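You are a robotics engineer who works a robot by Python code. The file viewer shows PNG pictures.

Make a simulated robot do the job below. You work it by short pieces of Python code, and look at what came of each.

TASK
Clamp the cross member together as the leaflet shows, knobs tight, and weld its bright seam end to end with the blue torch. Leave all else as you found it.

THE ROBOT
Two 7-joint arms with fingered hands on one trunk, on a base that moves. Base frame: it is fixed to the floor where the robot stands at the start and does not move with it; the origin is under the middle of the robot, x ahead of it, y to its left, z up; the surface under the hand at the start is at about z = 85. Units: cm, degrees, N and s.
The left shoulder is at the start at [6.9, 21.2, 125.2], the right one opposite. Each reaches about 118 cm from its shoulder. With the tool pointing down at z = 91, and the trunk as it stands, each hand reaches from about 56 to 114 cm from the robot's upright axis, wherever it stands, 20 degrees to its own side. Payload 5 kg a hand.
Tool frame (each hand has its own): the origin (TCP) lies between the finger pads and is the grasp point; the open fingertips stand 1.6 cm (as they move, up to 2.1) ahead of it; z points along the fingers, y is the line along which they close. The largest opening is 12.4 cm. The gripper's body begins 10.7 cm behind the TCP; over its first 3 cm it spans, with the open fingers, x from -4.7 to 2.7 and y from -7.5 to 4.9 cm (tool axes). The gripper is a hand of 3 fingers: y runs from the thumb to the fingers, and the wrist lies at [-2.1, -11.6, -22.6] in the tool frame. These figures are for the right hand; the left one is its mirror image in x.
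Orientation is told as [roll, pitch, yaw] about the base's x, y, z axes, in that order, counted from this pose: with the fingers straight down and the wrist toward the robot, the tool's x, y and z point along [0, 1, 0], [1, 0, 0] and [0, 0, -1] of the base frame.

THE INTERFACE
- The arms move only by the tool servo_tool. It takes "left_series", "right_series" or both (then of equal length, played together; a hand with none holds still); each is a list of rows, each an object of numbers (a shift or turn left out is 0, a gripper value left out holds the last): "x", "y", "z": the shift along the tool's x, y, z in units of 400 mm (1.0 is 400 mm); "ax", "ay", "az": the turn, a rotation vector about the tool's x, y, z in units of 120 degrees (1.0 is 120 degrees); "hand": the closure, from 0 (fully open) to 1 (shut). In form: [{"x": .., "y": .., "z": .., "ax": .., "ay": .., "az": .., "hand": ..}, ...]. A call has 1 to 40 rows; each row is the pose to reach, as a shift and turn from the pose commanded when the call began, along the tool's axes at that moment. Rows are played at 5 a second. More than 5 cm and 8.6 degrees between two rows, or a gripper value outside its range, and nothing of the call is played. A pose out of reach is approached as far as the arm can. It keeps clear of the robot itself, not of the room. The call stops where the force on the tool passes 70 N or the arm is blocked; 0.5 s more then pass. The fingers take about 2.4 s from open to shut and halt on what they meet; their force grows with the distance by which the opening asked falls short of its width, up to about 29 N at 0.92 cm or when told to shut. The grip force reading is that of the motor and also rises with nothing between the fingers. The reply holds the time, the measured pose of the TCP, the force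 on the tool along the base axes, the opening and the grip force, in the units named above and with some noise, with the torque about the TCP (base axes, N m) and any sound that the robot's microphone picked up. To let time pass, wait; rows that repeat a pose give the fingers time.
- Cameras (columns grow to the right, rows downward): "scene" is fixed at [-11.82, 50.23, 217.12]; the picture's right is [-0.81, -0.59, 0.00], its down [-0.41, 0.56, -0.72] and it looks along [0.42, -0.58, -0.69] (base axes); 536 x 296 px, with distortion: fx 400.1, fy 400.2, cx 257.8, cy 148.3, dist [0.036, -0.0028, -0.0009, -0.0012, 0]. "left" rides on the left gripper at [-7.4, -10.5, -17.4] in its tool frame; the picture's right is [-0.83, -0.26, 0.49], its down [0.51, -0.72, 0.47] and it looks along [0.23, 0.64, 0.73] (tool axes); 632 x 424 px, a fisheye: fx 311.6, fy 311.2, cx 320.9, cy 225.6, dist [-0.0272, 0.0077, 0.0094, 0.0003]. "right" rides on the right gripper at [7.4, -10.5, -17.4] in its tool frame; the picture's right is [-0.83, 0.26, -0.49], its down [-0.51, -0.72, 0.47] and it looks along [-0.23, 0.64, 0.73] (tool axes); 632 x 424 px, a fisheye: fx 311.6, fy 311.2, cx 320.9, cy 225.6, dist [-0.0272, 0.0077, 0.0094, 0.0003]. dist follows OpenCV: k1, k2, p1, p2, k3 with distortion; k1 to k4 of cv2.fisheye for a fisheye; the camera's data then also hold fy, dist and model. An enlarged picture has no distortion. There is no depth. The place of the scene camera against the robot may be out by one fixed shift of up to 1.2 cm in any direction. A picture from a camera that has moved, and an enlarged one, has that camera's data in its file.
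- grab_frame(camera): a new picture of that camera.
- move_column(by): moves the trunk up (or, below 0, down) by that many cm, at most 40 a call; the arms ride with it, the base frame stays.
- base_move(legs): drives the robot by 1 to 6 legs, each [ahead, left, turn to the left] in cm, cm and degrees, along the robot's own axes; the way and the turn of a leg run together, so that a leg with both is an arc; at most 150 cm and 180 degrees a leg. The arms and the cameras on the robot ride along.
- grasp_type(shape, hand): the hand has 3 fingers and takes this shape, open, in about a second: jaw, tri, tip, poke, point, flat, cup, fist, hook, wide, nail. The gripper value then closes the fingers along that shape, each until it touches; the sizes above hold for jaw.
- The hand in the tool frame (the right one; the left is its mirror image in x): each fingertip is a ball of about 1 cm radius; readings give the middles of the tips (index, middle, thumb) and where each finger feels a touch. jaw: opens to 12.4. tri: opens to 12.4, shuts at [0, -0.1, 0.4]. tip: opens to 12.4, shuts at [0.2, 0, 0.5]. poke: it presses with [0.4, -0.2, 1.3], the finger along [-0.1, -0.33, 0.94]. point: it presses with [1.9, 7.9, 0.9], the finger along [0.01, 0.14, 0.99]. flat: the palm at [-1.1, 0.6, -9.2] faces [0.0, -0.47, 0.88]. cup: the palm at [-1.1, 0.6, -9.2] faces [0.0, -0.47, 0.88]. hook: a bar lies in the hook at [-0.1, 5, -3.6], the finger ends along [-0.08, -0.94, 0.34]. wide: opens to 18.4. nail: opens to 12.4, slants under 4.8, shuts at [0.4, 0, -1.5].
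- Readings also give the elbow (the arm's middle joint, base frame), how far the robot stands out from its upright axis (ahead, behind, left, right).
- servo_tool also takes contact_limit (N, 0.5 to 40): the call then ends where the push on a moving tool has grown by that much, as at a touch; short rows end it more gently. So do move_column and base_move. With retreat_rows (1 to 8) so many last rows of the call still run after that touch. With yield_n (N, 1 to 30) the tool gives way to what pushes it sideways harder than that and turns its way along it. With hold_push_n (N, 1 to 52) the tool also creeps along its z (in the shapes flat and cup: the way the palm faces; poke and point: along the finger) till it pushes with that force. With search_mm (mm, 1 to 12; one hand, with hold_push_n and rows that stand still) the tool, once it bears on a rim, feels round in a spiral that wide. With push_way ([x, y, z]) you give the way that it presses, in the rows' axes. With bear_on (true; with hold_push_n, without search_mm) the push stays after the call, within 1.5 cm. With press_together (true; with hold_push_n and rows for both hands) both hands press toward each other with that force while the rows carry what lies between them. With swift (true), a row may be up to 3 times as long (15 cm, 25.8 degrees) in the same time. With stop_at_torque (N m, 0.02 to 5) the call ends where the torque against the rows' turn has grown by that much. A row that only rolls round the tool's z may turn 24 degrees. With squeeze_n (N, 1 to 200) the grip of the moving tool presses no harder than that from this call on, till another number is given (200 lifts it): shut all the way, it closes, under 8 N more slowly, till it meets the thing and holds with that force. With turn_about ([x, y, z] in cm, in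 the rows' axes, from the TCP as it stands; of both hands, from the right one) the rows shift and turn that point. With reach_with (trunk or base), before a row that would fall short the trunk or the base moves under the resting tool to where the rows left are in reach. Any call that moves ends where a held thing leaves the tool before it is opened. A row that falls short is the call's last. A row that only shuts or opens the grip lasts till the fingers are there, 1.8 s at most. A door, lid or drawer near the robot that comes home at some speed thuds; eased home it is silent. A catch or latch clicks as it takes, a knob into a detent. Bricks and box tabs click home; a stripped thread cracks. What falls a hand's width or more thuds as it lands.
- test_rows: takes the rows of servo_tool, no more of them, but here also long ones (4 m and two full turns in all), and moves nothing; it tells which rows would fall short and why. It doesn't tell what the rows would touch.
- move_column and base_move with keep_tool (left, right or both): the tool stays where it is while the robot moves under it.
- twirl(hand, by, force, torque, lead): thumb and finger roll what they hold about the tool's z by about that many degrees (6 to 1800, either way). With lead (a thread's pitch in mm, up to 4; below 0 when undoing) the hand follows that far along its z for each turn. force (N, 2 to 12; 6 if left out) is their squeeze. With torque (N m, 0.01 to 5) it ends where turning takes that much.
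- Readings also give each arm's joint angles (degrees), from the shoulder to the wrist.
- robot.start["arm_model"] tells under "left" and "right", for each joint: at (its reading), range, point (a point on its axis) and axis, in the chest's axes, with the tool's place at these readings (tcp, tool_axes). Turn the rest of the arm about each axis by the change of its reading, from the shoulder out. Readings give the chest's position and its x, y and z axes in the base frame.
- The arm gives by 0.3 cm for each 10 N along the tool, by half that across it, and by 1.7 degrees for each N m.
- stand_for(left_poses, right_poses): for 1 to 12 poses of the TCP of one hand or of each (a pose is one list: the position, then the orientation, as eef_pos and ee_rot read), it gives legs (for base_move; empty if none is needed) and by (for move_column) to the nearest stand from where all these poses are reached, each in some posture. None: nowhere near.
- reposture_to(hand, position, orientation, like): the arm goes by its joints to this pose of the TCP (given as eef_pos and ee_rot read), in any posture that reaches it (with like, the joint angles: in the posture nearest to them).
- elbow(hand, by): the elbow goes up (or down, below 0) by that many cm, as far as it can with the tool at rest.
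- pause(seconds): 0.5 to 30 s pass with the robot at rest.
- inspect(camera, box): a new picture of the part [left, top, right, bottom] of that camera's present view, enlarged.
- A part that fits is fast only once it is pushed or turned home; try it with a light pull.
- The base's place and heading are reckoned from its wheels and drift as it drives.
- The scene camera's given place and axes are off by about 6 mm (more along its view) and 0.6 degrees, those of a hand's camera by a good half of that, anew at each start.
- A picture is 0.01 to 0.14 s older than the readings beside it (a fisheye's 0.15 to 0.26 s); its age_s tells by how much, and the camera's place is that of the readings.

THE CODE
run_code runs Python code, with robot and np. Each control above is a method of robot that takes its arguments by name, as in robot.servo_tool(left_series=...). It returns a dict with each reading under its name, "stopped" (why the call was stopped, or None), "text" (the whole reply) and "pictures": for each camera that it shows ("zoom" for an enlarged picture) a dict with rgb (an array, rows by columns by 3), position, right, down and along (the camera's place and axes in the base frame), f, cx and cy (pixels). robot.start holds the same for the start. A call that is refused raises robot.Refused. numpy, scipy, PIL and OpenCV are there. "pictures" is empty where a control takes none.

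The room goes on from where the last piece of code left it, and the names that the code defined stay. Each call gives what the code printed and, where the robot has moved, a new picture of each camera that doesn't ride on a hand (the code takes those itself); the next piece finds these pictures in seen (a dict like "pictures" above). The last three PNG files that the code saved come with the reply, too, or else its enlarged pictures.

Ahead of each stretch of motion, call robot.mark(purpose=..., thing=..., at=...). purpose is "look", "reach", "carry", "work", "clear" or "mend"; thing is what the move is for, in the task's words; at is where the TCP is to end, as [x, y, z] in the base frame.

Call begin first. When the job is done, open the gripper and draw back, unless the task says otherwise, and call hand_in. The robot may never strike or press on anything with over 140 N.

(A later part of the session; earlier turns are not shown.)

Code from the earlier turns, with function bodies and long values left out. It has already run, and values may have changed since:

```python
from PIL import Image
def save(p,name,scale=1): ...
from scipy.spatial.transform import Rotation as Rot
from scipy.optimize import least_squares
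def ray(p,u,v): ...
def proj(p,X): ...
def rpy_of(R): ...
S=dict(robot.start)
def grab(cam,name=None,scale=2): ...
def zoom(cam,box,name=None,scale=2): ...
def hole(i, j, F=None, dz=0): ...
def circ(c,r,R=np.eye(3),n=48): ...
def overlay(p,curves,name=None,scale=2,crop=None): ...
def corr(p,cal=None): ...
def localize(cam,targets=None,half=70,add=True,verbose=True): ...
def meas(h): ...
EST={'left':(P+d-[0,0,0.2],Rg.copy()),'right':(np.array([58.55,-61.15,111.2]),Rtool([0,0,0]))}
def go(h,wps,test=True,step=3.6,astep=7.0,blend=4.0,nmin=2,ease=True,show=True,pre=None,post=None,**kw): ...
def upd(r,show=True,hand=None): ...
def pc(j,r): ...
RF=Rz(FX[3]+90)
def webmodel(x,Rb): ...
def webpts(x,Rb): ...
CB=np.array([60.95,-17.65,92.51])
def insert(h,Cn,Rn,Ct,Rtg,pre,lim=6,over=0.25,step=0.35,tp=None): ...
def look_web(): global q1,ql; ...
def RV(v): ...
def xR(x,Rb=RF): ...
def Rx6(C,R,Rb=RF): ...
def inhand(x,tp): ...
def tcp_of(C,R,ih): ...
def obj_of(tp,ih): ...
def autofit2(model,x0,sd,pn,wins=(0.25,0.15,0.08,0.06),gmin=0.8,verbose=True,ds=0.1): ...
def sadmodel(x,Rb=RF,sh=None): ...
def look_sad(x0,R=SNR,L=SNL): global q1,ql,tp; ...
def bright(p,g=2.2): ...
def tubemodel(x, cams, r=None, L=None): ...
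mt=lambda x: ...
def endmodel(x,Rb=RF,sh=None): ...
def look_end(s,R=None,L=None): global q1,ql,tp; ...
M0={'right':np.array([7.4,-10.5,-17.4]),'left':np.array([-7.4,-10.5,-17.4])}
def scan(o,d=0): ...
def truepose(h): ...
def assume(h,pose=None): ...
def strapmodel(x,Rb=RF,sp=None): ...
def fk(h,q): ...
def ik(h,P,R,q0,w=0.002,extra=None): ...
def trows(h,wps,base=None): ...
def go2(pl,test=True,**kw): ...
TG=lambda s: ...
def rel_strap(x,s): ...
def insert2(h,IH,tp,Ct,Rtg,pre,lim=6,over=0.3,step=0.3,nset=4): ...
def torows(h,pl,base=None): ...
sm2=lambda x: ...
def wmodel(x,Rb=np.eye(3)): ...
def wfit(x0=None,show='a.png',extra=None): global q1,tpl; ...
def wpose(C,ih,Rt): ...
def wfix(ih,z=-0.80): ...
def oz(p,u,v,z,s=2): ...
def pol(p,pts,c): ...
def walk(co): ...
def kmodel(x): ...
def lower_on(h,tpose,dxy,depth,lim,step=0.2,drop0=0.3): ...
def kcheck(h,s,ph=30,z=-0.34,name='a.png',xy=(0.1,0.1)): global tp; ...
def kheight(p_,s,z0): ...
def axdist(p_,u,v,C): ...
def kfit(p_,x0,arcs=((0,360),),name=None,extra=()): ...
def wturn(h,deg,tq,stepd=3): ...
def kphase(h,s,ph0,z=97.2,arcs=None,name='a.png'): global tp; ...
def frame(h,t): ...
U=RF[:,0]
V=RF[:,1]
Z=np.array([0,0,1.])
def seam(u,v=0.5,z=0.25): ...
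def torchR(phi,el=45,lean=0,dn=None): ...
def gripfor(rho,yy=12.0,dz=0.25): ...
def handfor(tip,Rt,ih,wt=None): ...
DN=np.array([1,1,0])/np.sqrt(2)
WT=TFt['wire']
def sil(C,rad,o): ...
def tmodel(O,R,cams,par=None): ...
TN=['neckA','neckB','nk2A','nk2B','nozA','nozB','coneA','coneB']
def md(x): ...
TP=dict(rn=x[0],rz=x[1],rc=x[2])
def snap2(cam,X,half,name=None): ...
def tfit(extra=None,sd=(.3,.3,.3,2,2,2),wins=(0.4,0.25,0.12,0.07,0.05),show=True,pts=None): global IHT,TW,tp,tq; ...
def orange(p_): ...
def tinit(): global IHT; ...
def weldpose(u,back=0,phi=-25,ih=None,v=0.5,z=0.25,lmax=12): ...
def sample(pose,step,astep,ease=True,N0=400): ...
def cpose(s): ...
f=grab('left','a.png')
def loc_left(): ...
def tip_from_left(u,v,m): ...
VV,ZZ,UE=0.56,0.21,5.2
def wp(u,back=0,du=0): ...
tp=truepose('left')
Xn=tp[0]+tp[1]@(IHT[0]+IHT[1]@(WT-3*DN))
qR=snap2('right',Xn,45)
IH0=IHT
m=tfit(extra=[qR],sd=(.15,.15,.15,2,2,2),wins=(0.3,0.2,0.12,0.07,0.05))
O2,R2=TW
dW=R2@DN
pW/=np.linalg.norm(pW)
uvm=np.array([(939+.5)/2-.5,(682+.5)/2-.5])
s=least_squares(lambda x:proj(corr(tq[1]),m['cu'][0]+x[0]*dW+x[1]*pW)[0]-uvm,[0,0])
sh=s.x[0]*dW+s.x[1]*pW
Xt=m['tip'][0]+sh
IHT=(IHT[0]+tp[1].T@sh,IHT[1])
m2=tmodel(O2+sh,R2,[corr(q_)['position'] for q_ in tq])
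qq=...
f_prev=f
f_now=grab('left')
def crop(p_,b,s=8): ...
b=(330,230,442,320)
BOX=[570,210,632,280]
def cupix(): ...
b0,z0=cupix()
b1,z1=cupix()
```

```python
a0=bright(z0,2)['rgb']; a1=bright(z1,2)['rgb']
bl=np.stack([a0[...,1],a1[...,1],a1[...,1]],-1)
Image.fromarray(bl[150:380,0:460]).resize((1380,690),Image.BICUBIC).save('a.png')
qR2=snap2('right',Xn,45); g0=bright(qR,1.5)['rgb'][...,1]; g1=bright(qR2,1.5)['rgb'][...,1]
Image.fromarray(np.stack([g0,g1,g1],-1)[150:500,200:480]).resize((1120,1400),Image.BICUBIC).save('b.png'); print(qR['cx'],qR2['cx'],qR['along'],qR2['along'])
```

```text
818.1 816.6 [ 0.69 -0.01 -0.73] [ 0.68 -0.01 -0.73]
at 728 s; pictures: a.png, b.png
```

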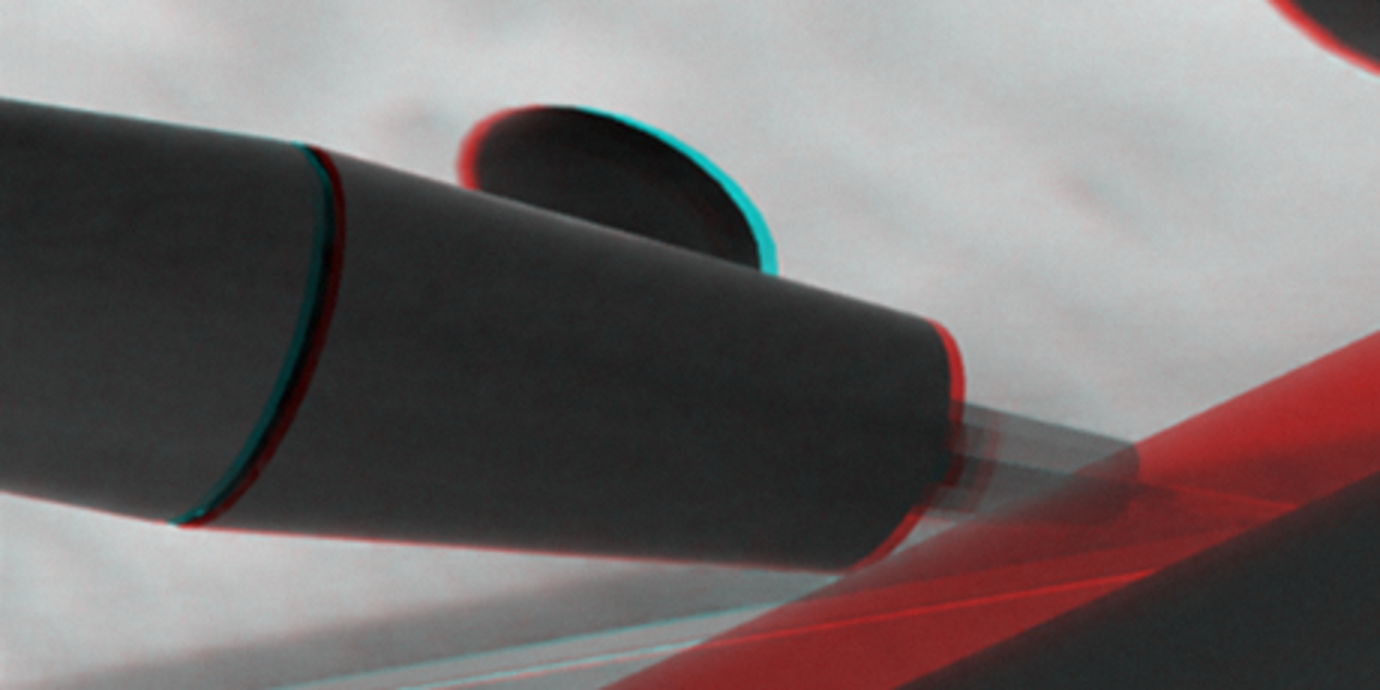

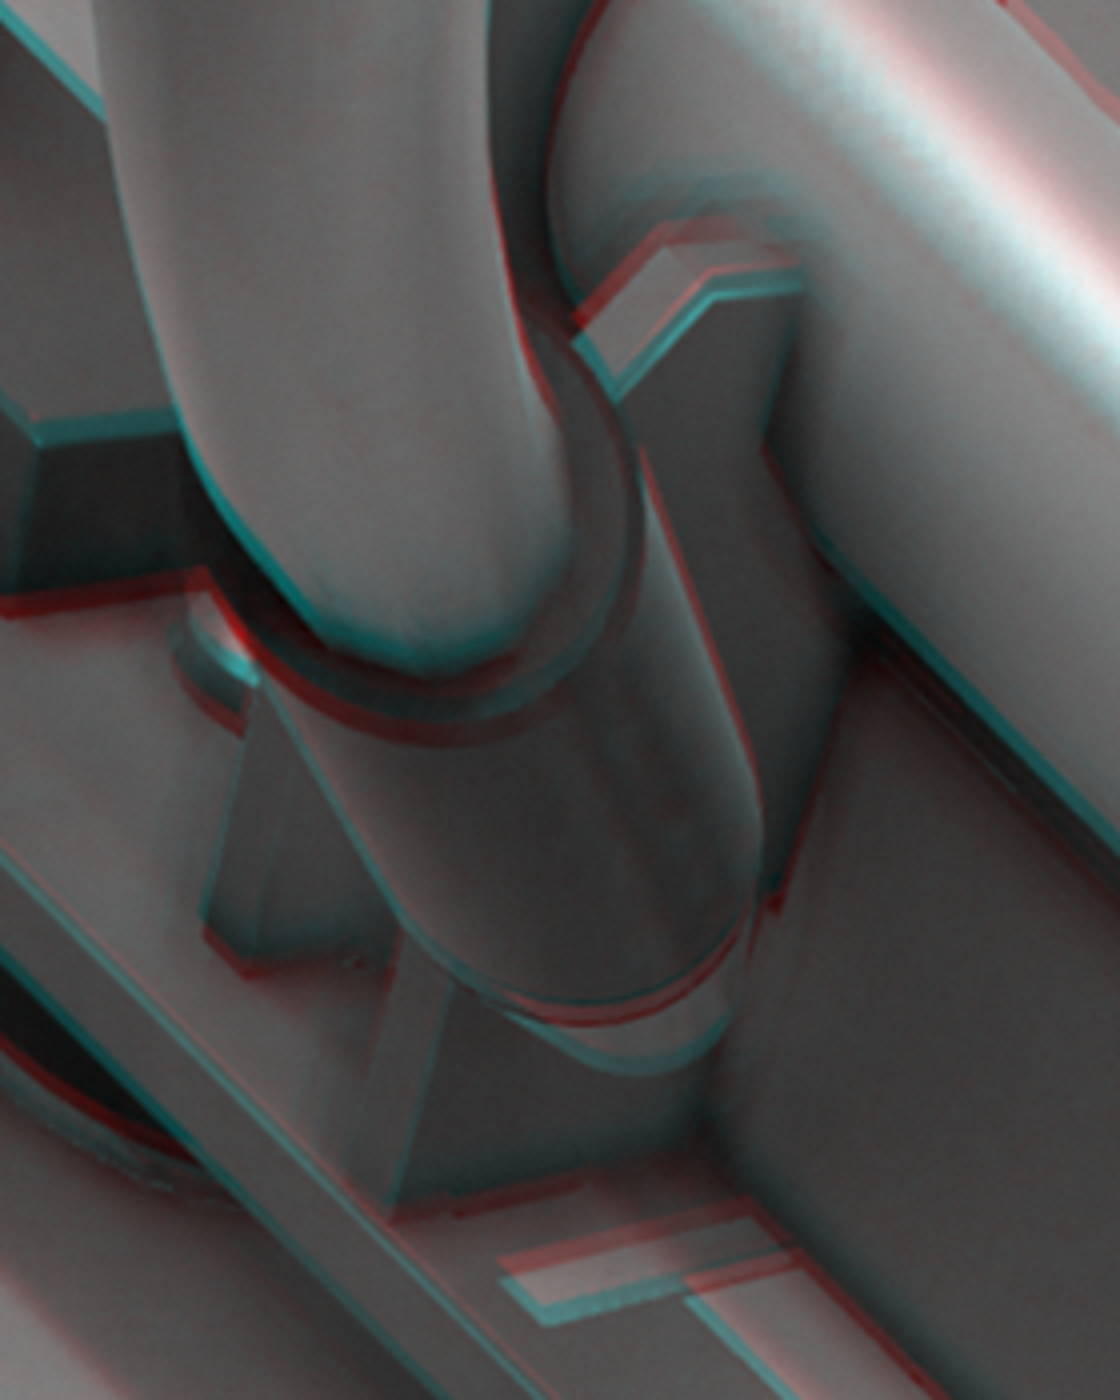

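```python
tipT=tp[1].T@(Xt-0.06*U-tp[0]); Rst=tp[1].copy(); dT=Rst.T@dW
UP=-V*np.sin(np.radians(45))+Z*np.cos(np.radians(45))
sg=np.sign((Rot.from_rotvec(UP*0.1).as_matrix()@dW-dW)@U)
def wq(u,back=0,du=0,dv=0,dz=0):
    R=Rot.from_rotvec(UP*sg*np.radians(12.5)*(u-UE)/UE).as_matrix()@Rst
    return seam(u+du,VV+dv,ZZ+dz)-back*(R@dT)-R@tipT,R,None
print('nozzle dir at ends',RF.T@(wq(UE)[1]@dT),RF.T@(wq(-UE)[1]@dT))
st=np.ones(74); st[31:37]=1.2; us=UE-2*UE*np.cumsum(st)/st.sum()
c1_=[wq(UE,3.3,-0.4),wq(UE,2.1,-0.1),wq(UE,1.0),wq(UE,0.3),wq(UE,0),wq(UE,0)]+[wq(u) for u in us[:34]]
c2_=[wq(u) for u in us[34:]]
c3_=[wq(-UE,b,du) for b,du in ((1.2,0),(3.0,0.3),(5.2,0.6),(7.4,0.6),(9.0,0.6),(9.8,0.6),(10,0.6))]
R1=torows('left',c1_,tp); R2_=torows('left',c2_,c1_[-1][:2]); R3=torows('left',c3_,c2_[-1][:2])
t=robot.test_rows(left_series=torows('left',(c1_+c2_+c3_)[::3],tp))['text']; print(t); assert 'every row is in reach' in t
robot.mark(purpose='work',thing='bright seam',at=[float(v) for v in c2_[-1][0]])
logs=[]
ra=robot.servo_tool(left_series=R1); logs.append(ra)
if ra['stopped'] is None:
    ra=robot.servo_tool(left_series=R2_); logs.append(ra)
if ra['stopped'] is None:
    ra=robot.servo_tool(left_series=R3); logs.append(ra); EST['left']=c3_[-1][:2]
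else:
    ra=robot.servo_tool(left_series=[dict(zip('xyz',map(float,-dT*b/40))) for b in (1.2,3,5,6)]); logs.append(ra); upd(ra,False); EST['left']=meas('left')
for a in logs: upd(a,hand='left'); print(a['stopped'])
sR1=snap2('right',seam(0,0.5,0.3),55); save(bright(sR1,1.4),'a.png',2); f=grab('left','b.png')
```

```text
nozzle dir at ends [ 0.22 -0.68 -0.7 ] [-0.22 -0.69 -0.7 ]
every row is in reach
left fingertips at the last pose, as now bent (base frame): [[44.0, -14.5, 118.2], [44.1, -14.2, 120.6], [50.0, -13.9, 119.2]]
left pos [52.32, -15.32, 113.81] rot [88.5, -0.5, -167.5] F [0.1, -0.4, -3.8] T [-0.04, 0.05, 0.04] w 3.54 gf 28.9 elb [40.69, 47.84, 126.85] | t 736.7
   > left_touch: [[-1.16, 2.06, 0.53], [1.11, 2.06, 0.54], [0.02, -2.46, 0.39]]
None
left pos [53.07, -16.12, 112.84] rot [98.2, -1.7, -177.5] F [0.1, 0.0, -4.3] T [-0.04, 0.06, -0.01] w 3.62 gf 28.7 elb [42.29, 43.96, 122.62] | t 745.0
   > left_touch: [[-1.34, 2.05, 0.51], [1.15, 2.09, 0.42], [-0.06, -2.51, 0.3]]
None
left pos [46.1, -13.54, 119.85] rot [98.2, -1.7, -177.4] F [0.3, 0.8, -4.9] T [-0.1, 0.07, 0.01] w 3.62 gf 28.9 elb [39.07, 49.55, 126.33] | t 746.7
   > left_touch: [[-1.36, 2.1, 0.52], [1.18, 2.1, 0.36], [0.07, -2.47, 0.22]]
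None
at 747 s; pictures: scene, a.png, b.png
```

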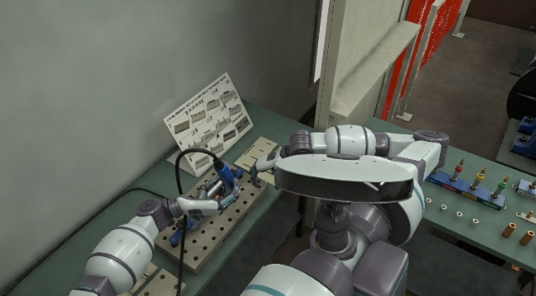

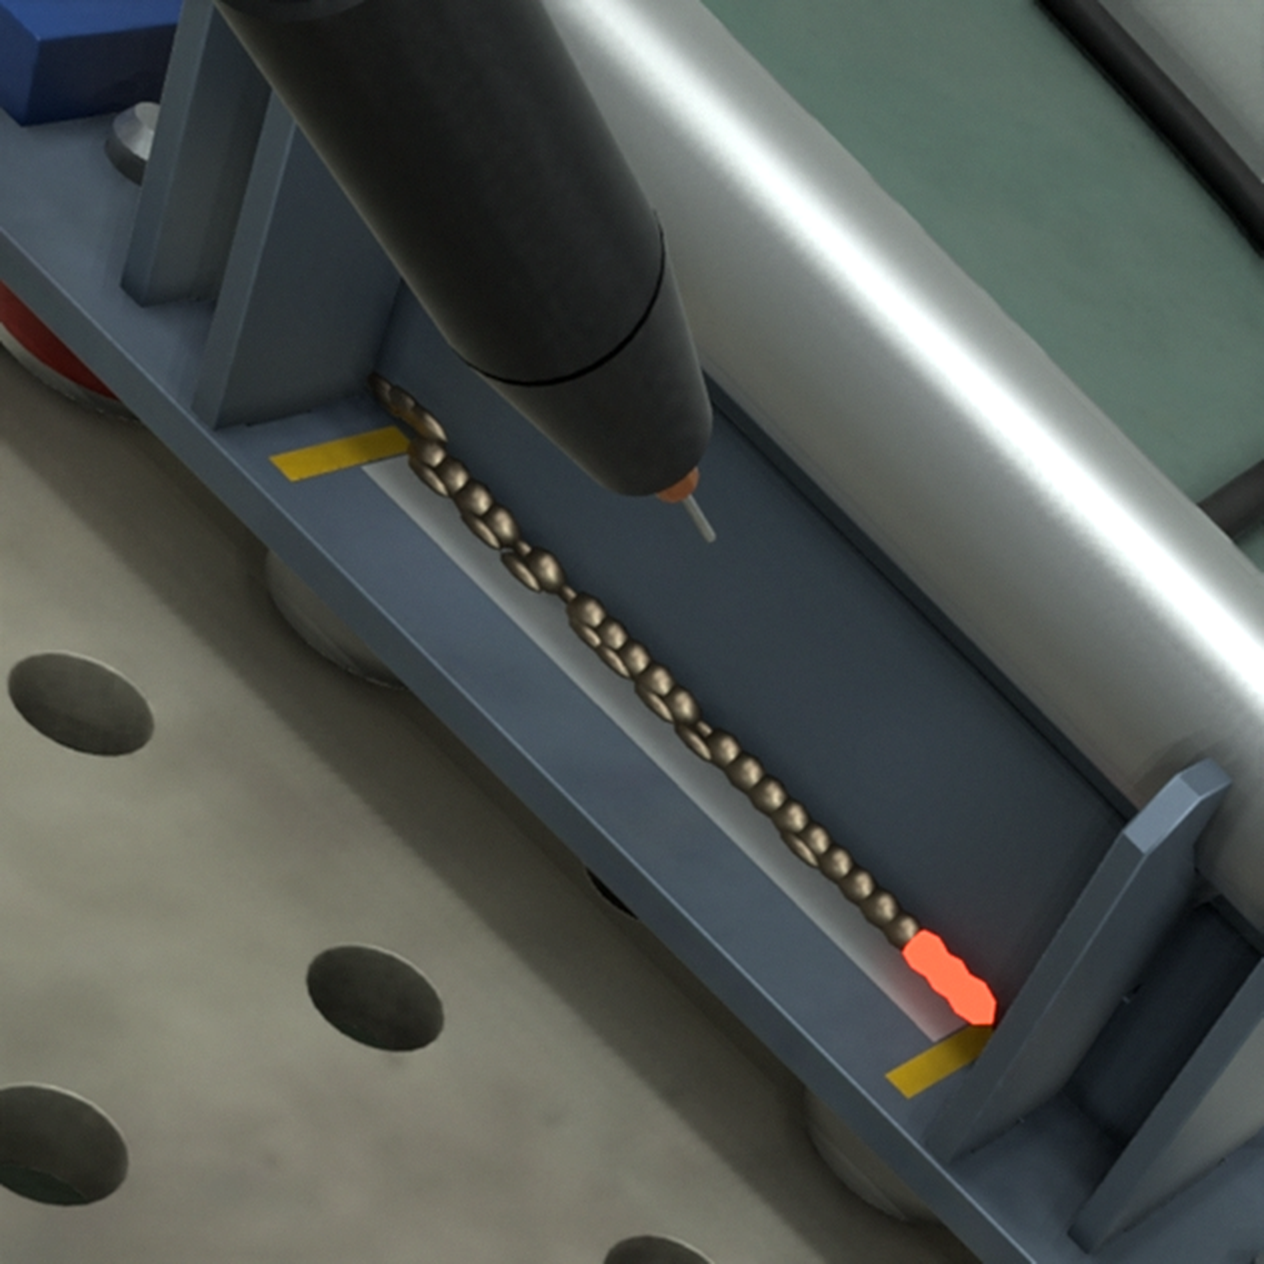

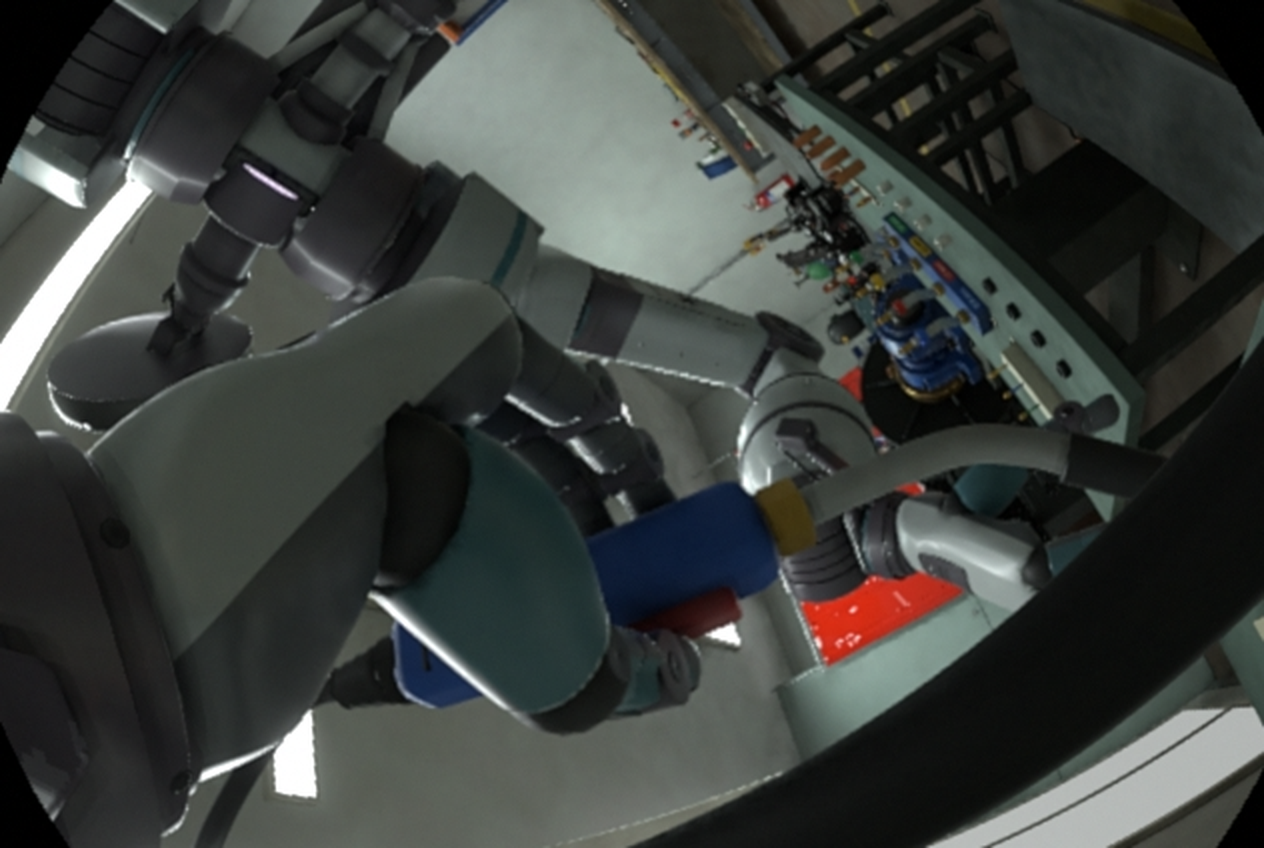

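```python
localize('right',targets=[hole(-1,2),hole(-2,0),hole(-2,2),hole(-1,-1),hole(-2,-2)],half=45,add=False)
sA=snap2('right',seam(3.2,0.4,0.1),22); sB=snap2('right',seam(-2.5,0.4,0.1),26)
def big(p_,name,box,s=4): Image.fromarray(bright(p_,1.6)['rgb'][box[1]:box[3],box[0]:box[2]]).resize(((box[2]-box[0])*s,(box[3]-box[1])*s),Image.LANCZOS).save(name)
big(sA,'a.png',(160,160,480,480)); big(sB,'b.png',(130,130,490,490),4)
print([l for a in logs for l in a['text'].split('\n') if 'heard' in l or 'sound' in l])
sR1=corr(sR1)
for nm,(u,v) in dict(thin1=(522,549),thin2=(569,594),thin3=(703,728),first=(428,455),b2=(453,476),b3=(475,499),b4=(499,525),b6=(545,570),b8=(590,612),last=(978,1005)).items():
    X=oz(sR1,u,v,92.51+0.08); print(nm,RF.T@(X-CB))
for (u,v) in [(432,477),(481,531),(521,572),(585,631),(612,658),(655,704),(694,742),(800,848)]:
    X=oz(sR1,u,v,92.51+0.05); print('flat',RF.T@(X-CB))
for (u,v) in [(385,393),(405,408),(428,426)]:
    o,d=ray(sR1,(u+.5)/2-.5,(v+.5)/2-.5); t=(0.3-(o-CB)@V)/(d@V); print('on web',RF.T@(o+t*d-CB))
```

```text
localized right 25 holes; dev [ 0.   -0.15 -0.02 -0.1   0.04 -0.1 ] err 0.005
[]
thin1 [3.18 0.28 0.08]
thin2 [2.38 0.24 0.08]
thin3 [0.01 0.23 0.08]
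first [4.84 0.28 0.08]
b2 [4.45 0.23 0.08]
b3 [4.05 0.24 0.08]
b4 [3.6  0.26 0.08]
b6 [2.81 0.25 0.08]
b8 [2.05 0.2  0.08]
last [-4.9   0.24  0.08]
flat [4.54 0.5  0.05]
flat [3.62 0.56 0.05]
flat [2.9  0.57 0.05]
flat [1.85 0.5  0.05]
flat [1.37 0.5  0.05]
flat [0.58 0.54 0.05]
flat [-0.1   0.52  0.05]
flat [-1.97  0.51  0.05]
on web [5.66 0.3  0.3 ]
on web [5.33 0.3  0.36]
on web [4.95 0.3  0.42]
at 747 s; pictures: a.png, b.png
```

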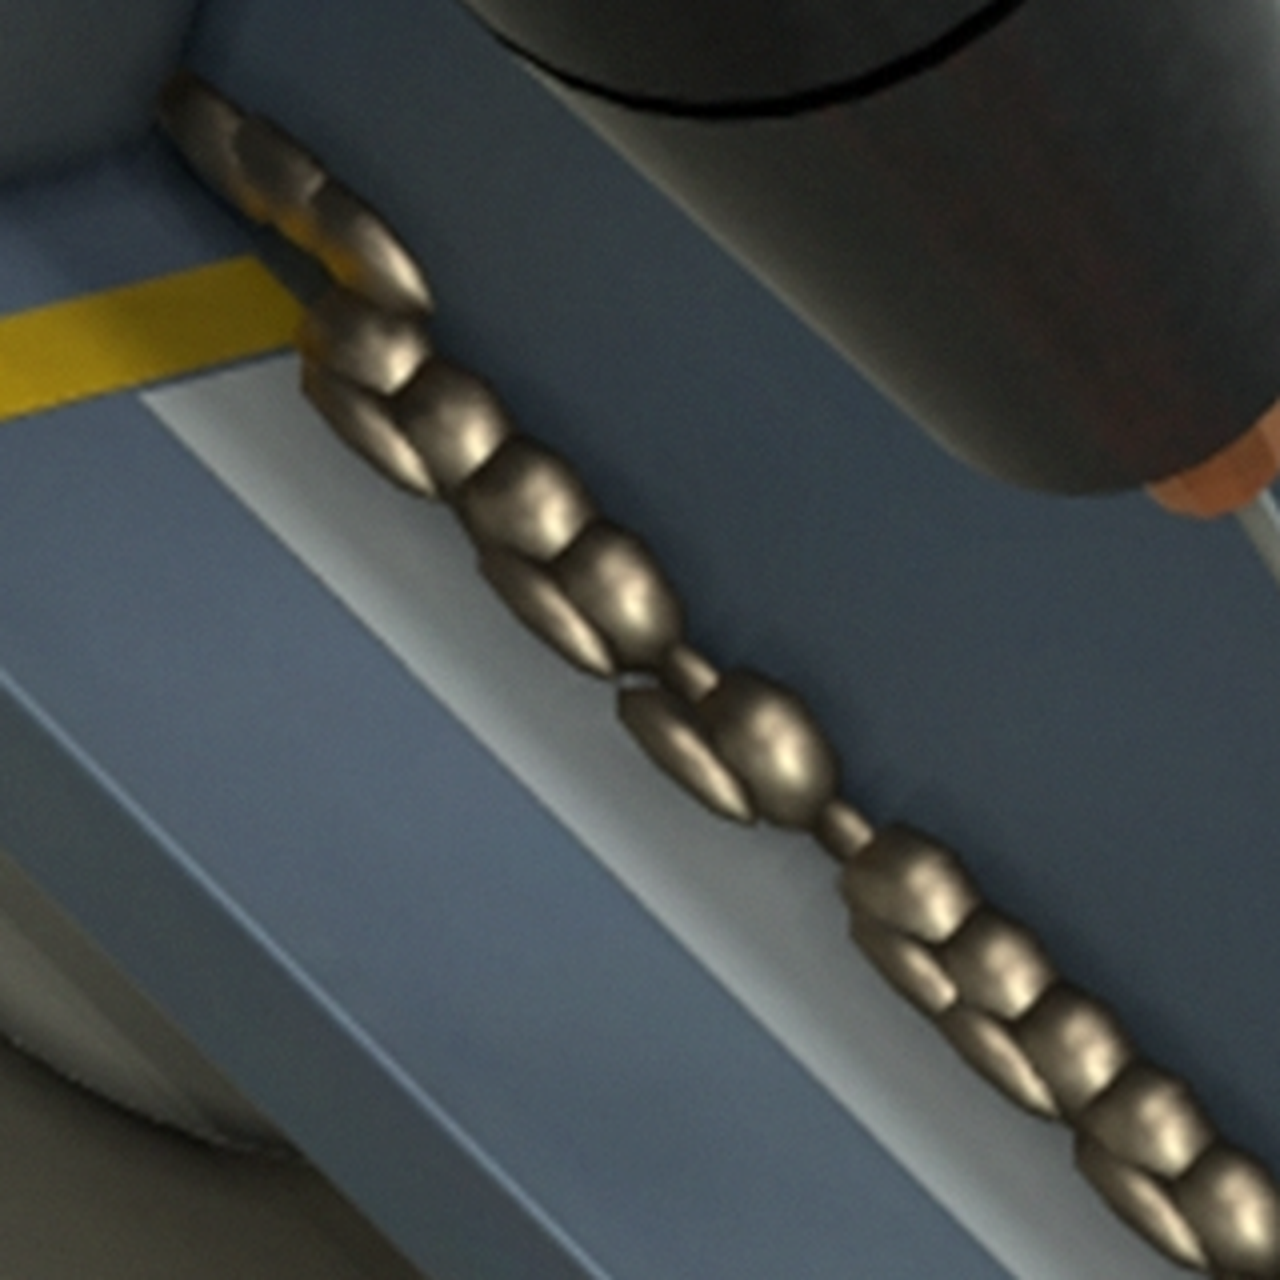

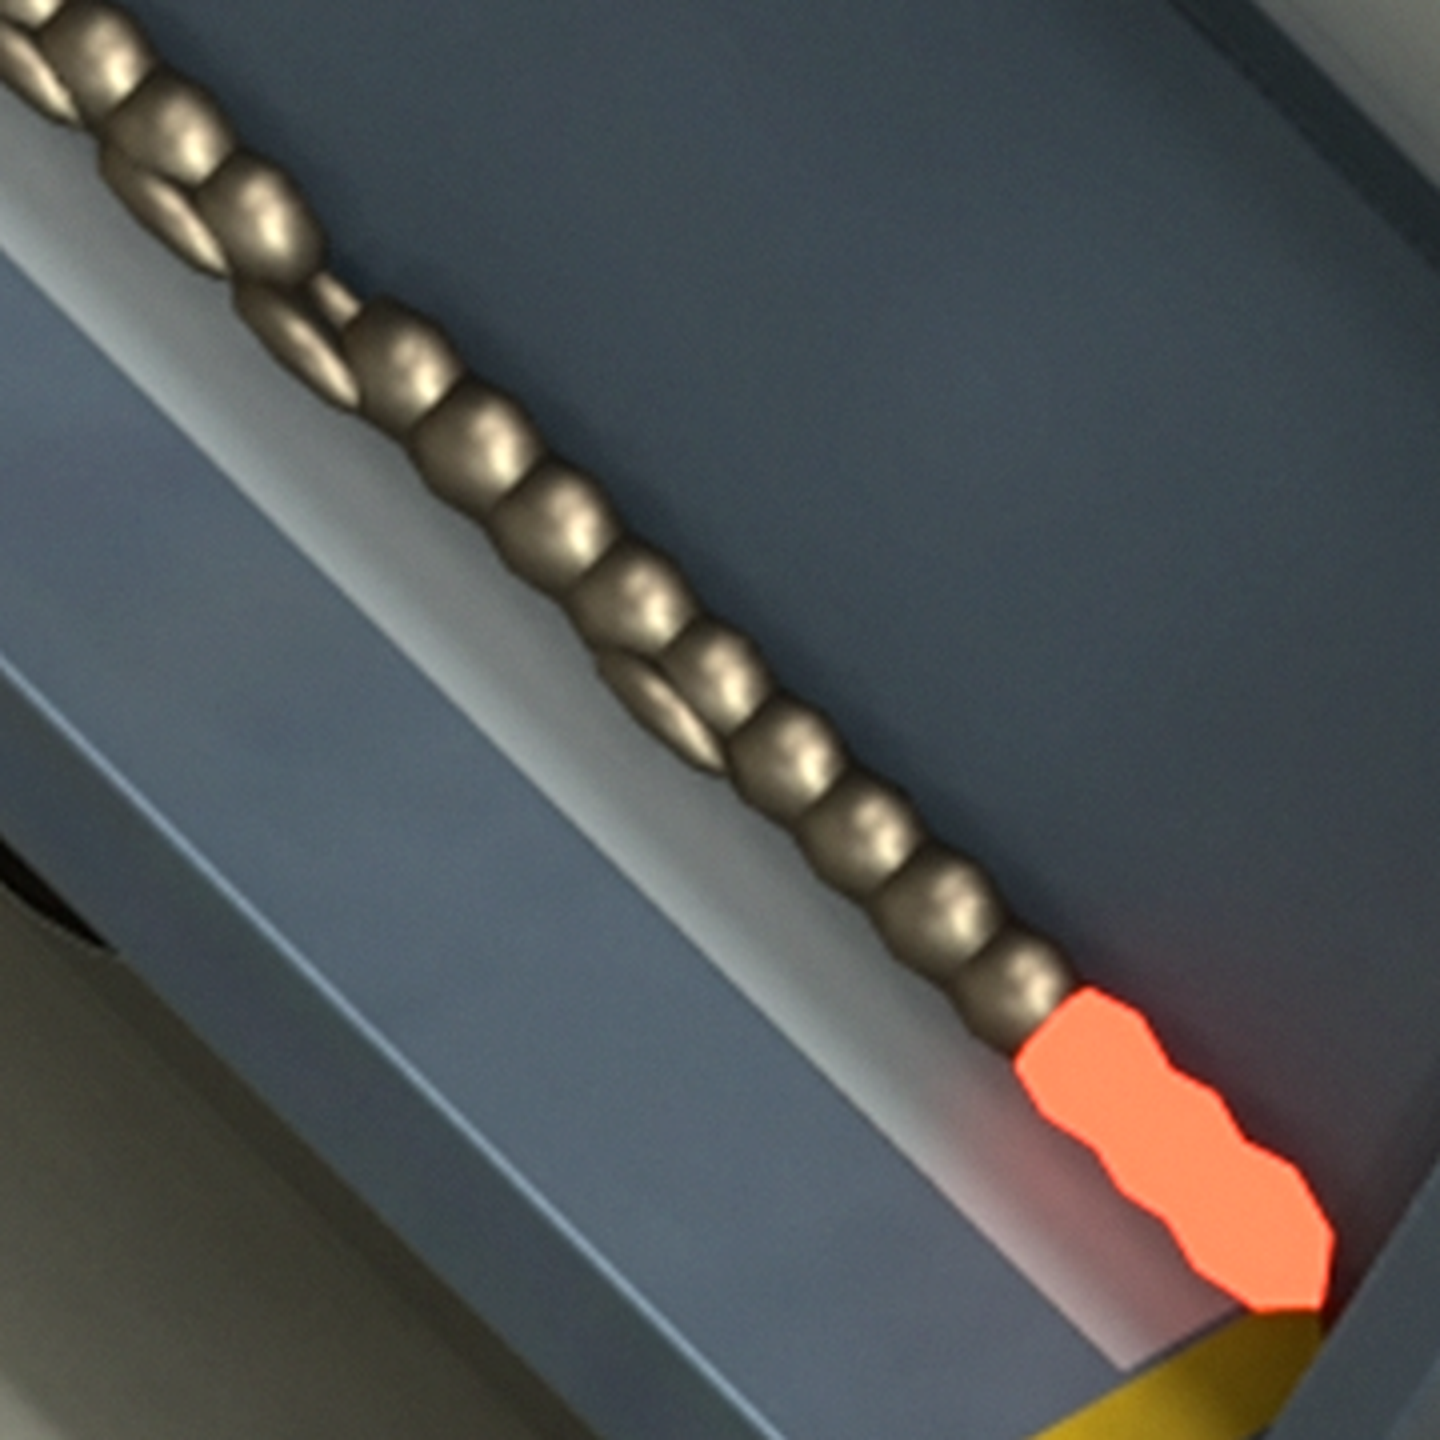

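```python
def tipfit(tipT0,pix=None,half=40):
    # wire tip from the right camera (pixel in 2x zoom) and the nozzle outline in the left camera
    global tp,qR,qL
    loc_left(); localize('right',targets=[hole(-1,2),hole(-2,0),hole(-2,2),hole(-1,-1),hole(-2,-2)],half=45,add=False,verbose=False); tp=truepose('left')
    X0=tp[0]+tp[1]@tipT0; d=tp[1]@dT; qR=snap2('right',X0-1.5*d,half); qL=snap2('left',X0-3.5*d,60); return X0,d
def nozm(X,d,o):
    m={}
    for nm,ss,rad in (('noz',[-7.1,-5.5,-3.8],TP['rz']),('cone',[-3.4,-2.6,-1.8],np.interp([-3.4,-2.6,-1.8],[-3.6,-1.6],[TP['rz'],TP['rc']]))):
        m[nm+'A'],m[nm+'B']=sil([X+d*s for s in ss],rad,o)
    a=np.cross(d,[0,0,1.]); a/=np.linalg.norm(a); Rn=np.stack([a,np.cross(d,a),d],1)
    m['ring']=circ(X-3.6*d,TP['rz'],Rn); m['front']=circ(X-1.6*d,TP['rc'],Rn); m['tip']=np.array([X]); m['cu']=np.array([X-0.88*d]); return m
def shownoz(X,d):
    for p_,nm in ((qR,'a.png'),(qL,'b.png')):
        m=nozm(X,d,corr(p_)['position']); overlay(bright(p_,1.6),list(m.values()),nm)
X0,d0=tipfit(tipT); print(RF.T@(X0-CB)); shownoz(X0,d0)
```

```text
few 0
[-2.44  7.41  7.17]
at 747 s; pictures: a.png, b.png
```

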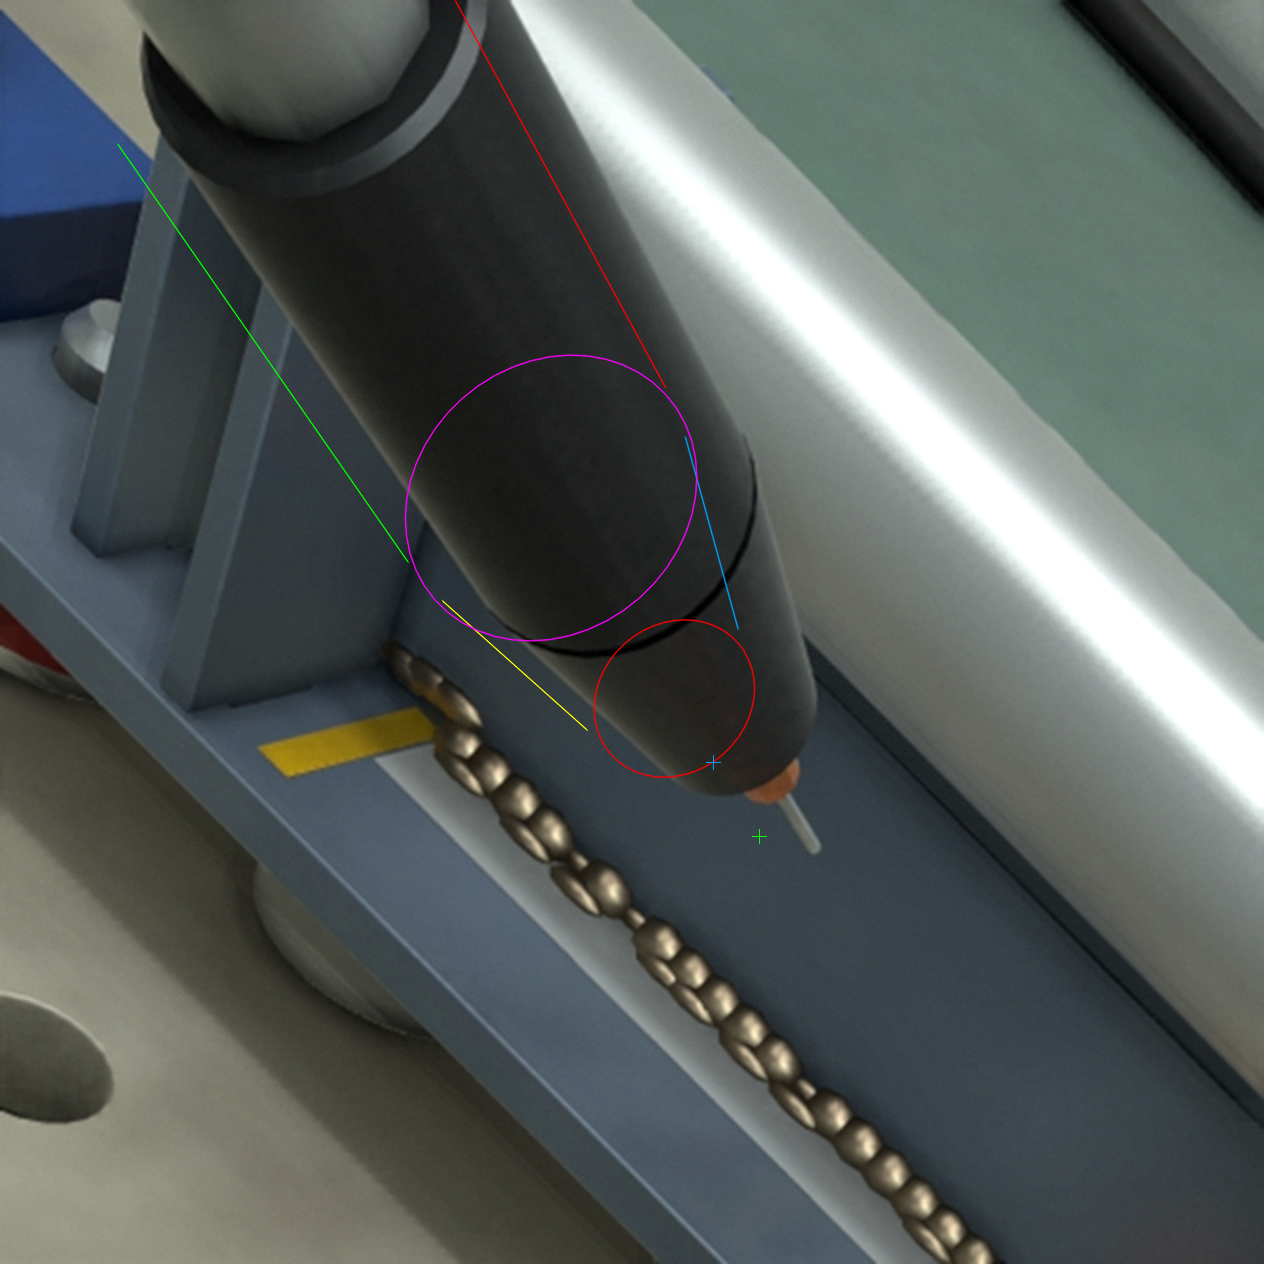

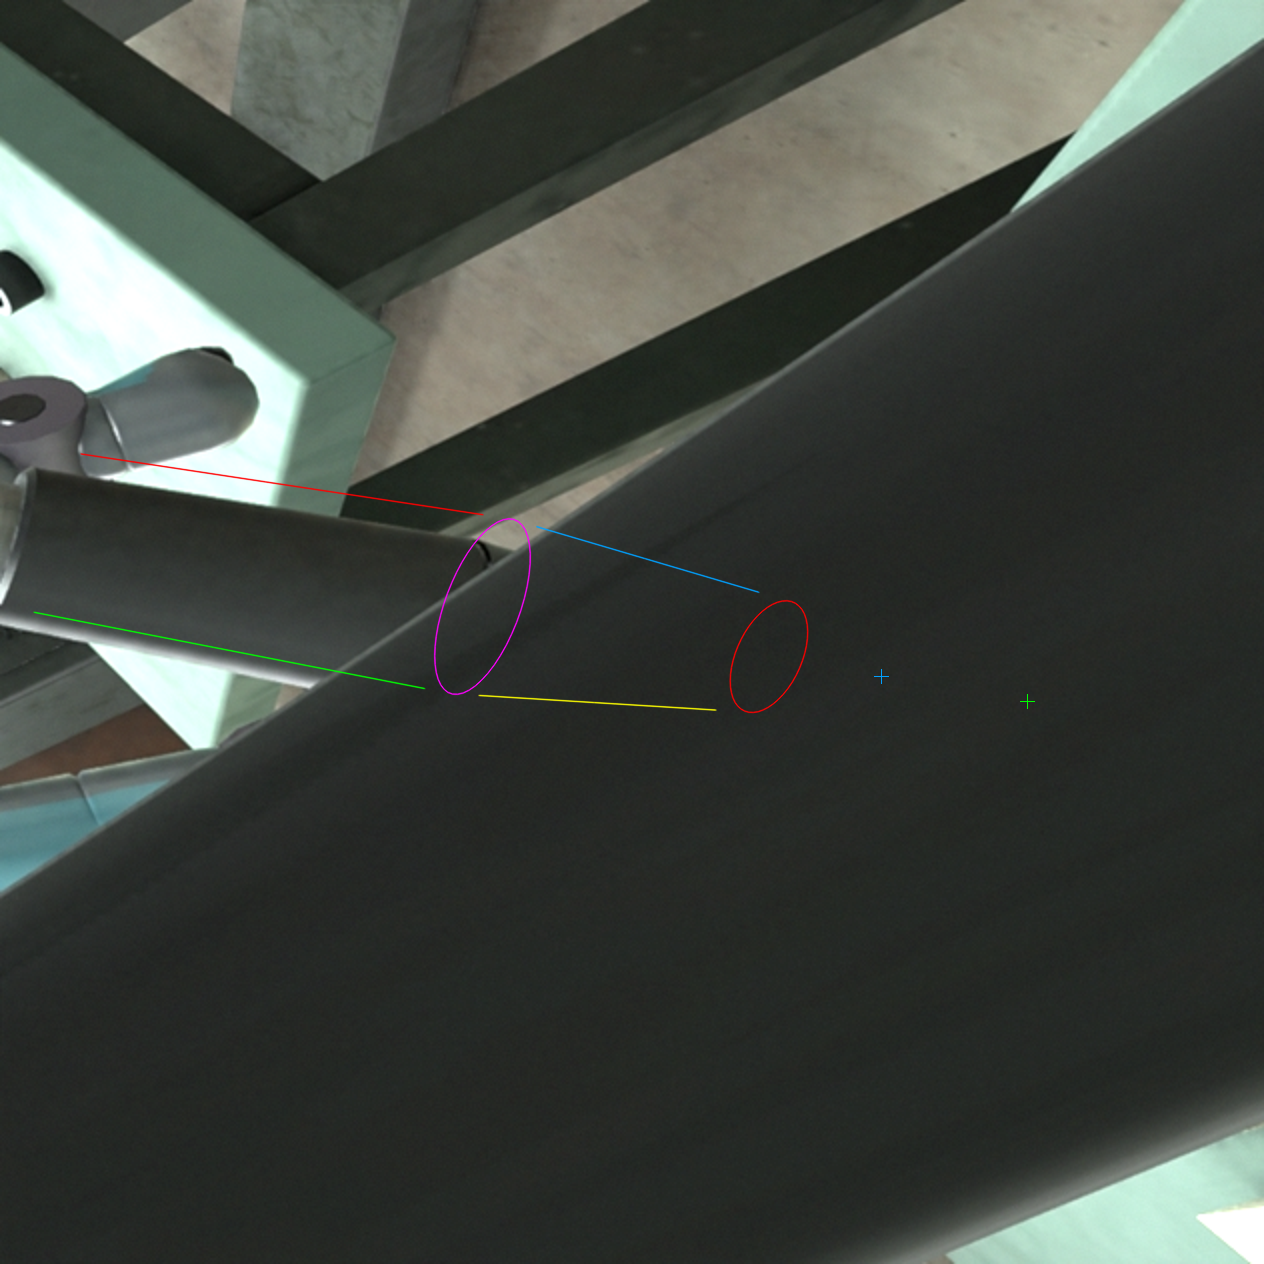

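```python
o,d=ray(corr(qR),(817+.5)/2-.5,(851+.5)/2-.5); Xt=o+d*((X0-o)@d)/(d@d); print('shift',RF.T@(Xt-X0))
tipT=tp[1].T@(Xt-tp[0]); EST['left']=tp
# square the nozzle to the seam (no lean)
dW=tp[1]@dT; lean=np.arcsin(dW@U); Rsq=Rot.from_rotvec(UP*sg*(-lean+np.radians(1))).as_matrix()@tp[1]; dS=Rsq@dT; print('nozzle dir',RF.T@dS)
def root(u): return seam(u,0.25,0.0)
def spot(u,back): return root(u)-back*dS-Rsq@tipT
robot.mark(purpose='mend',thing='bright seam, thin beads',at=[float(v) for v in spot(3.2,0.25)])
r=go('left',[(spot(3.0,7.0),Rsq),(spot(3.2,5.0),Rsq),(spot(3.2,2.6),Rsq)],step=1.0,astep=2.5,blend=1.0); print(r['stopped'],S['left_joint angles'])
X0,d0=tipfit(tipT,half=30); print(RF.T@(X0-CB)); shownoz(X0,d0)
```

```text
shift [-0.33 -0.24  0.09]
nozzle dir [ 0.02 -0.7  -0.71]
left pos [50.39, -12.26, 115.48] rot [88.9, -0.9, -167.8] F [0.5, 0.1, -4.5] T [-0.07, 0.09, 0.03] w 3.62 gf 28.6 elb [38.86, 51.32, 128.36] | t 749.6
   > left_touch: [[-1.2, 2.06, 0.52], [1.25, 2.06, 0.48], [0.05, -2.53, 0.31]]
None [89.8, 42.8, -99.2, 110.1, -2.0, 46.6, -16.0]
left 16 [-0.   -0.12 -0.01 -0.01  0.15  0.08] 0.003
[3.   2.24 1.89]
at 750 s; pictures: scene, a.png, b.png
```

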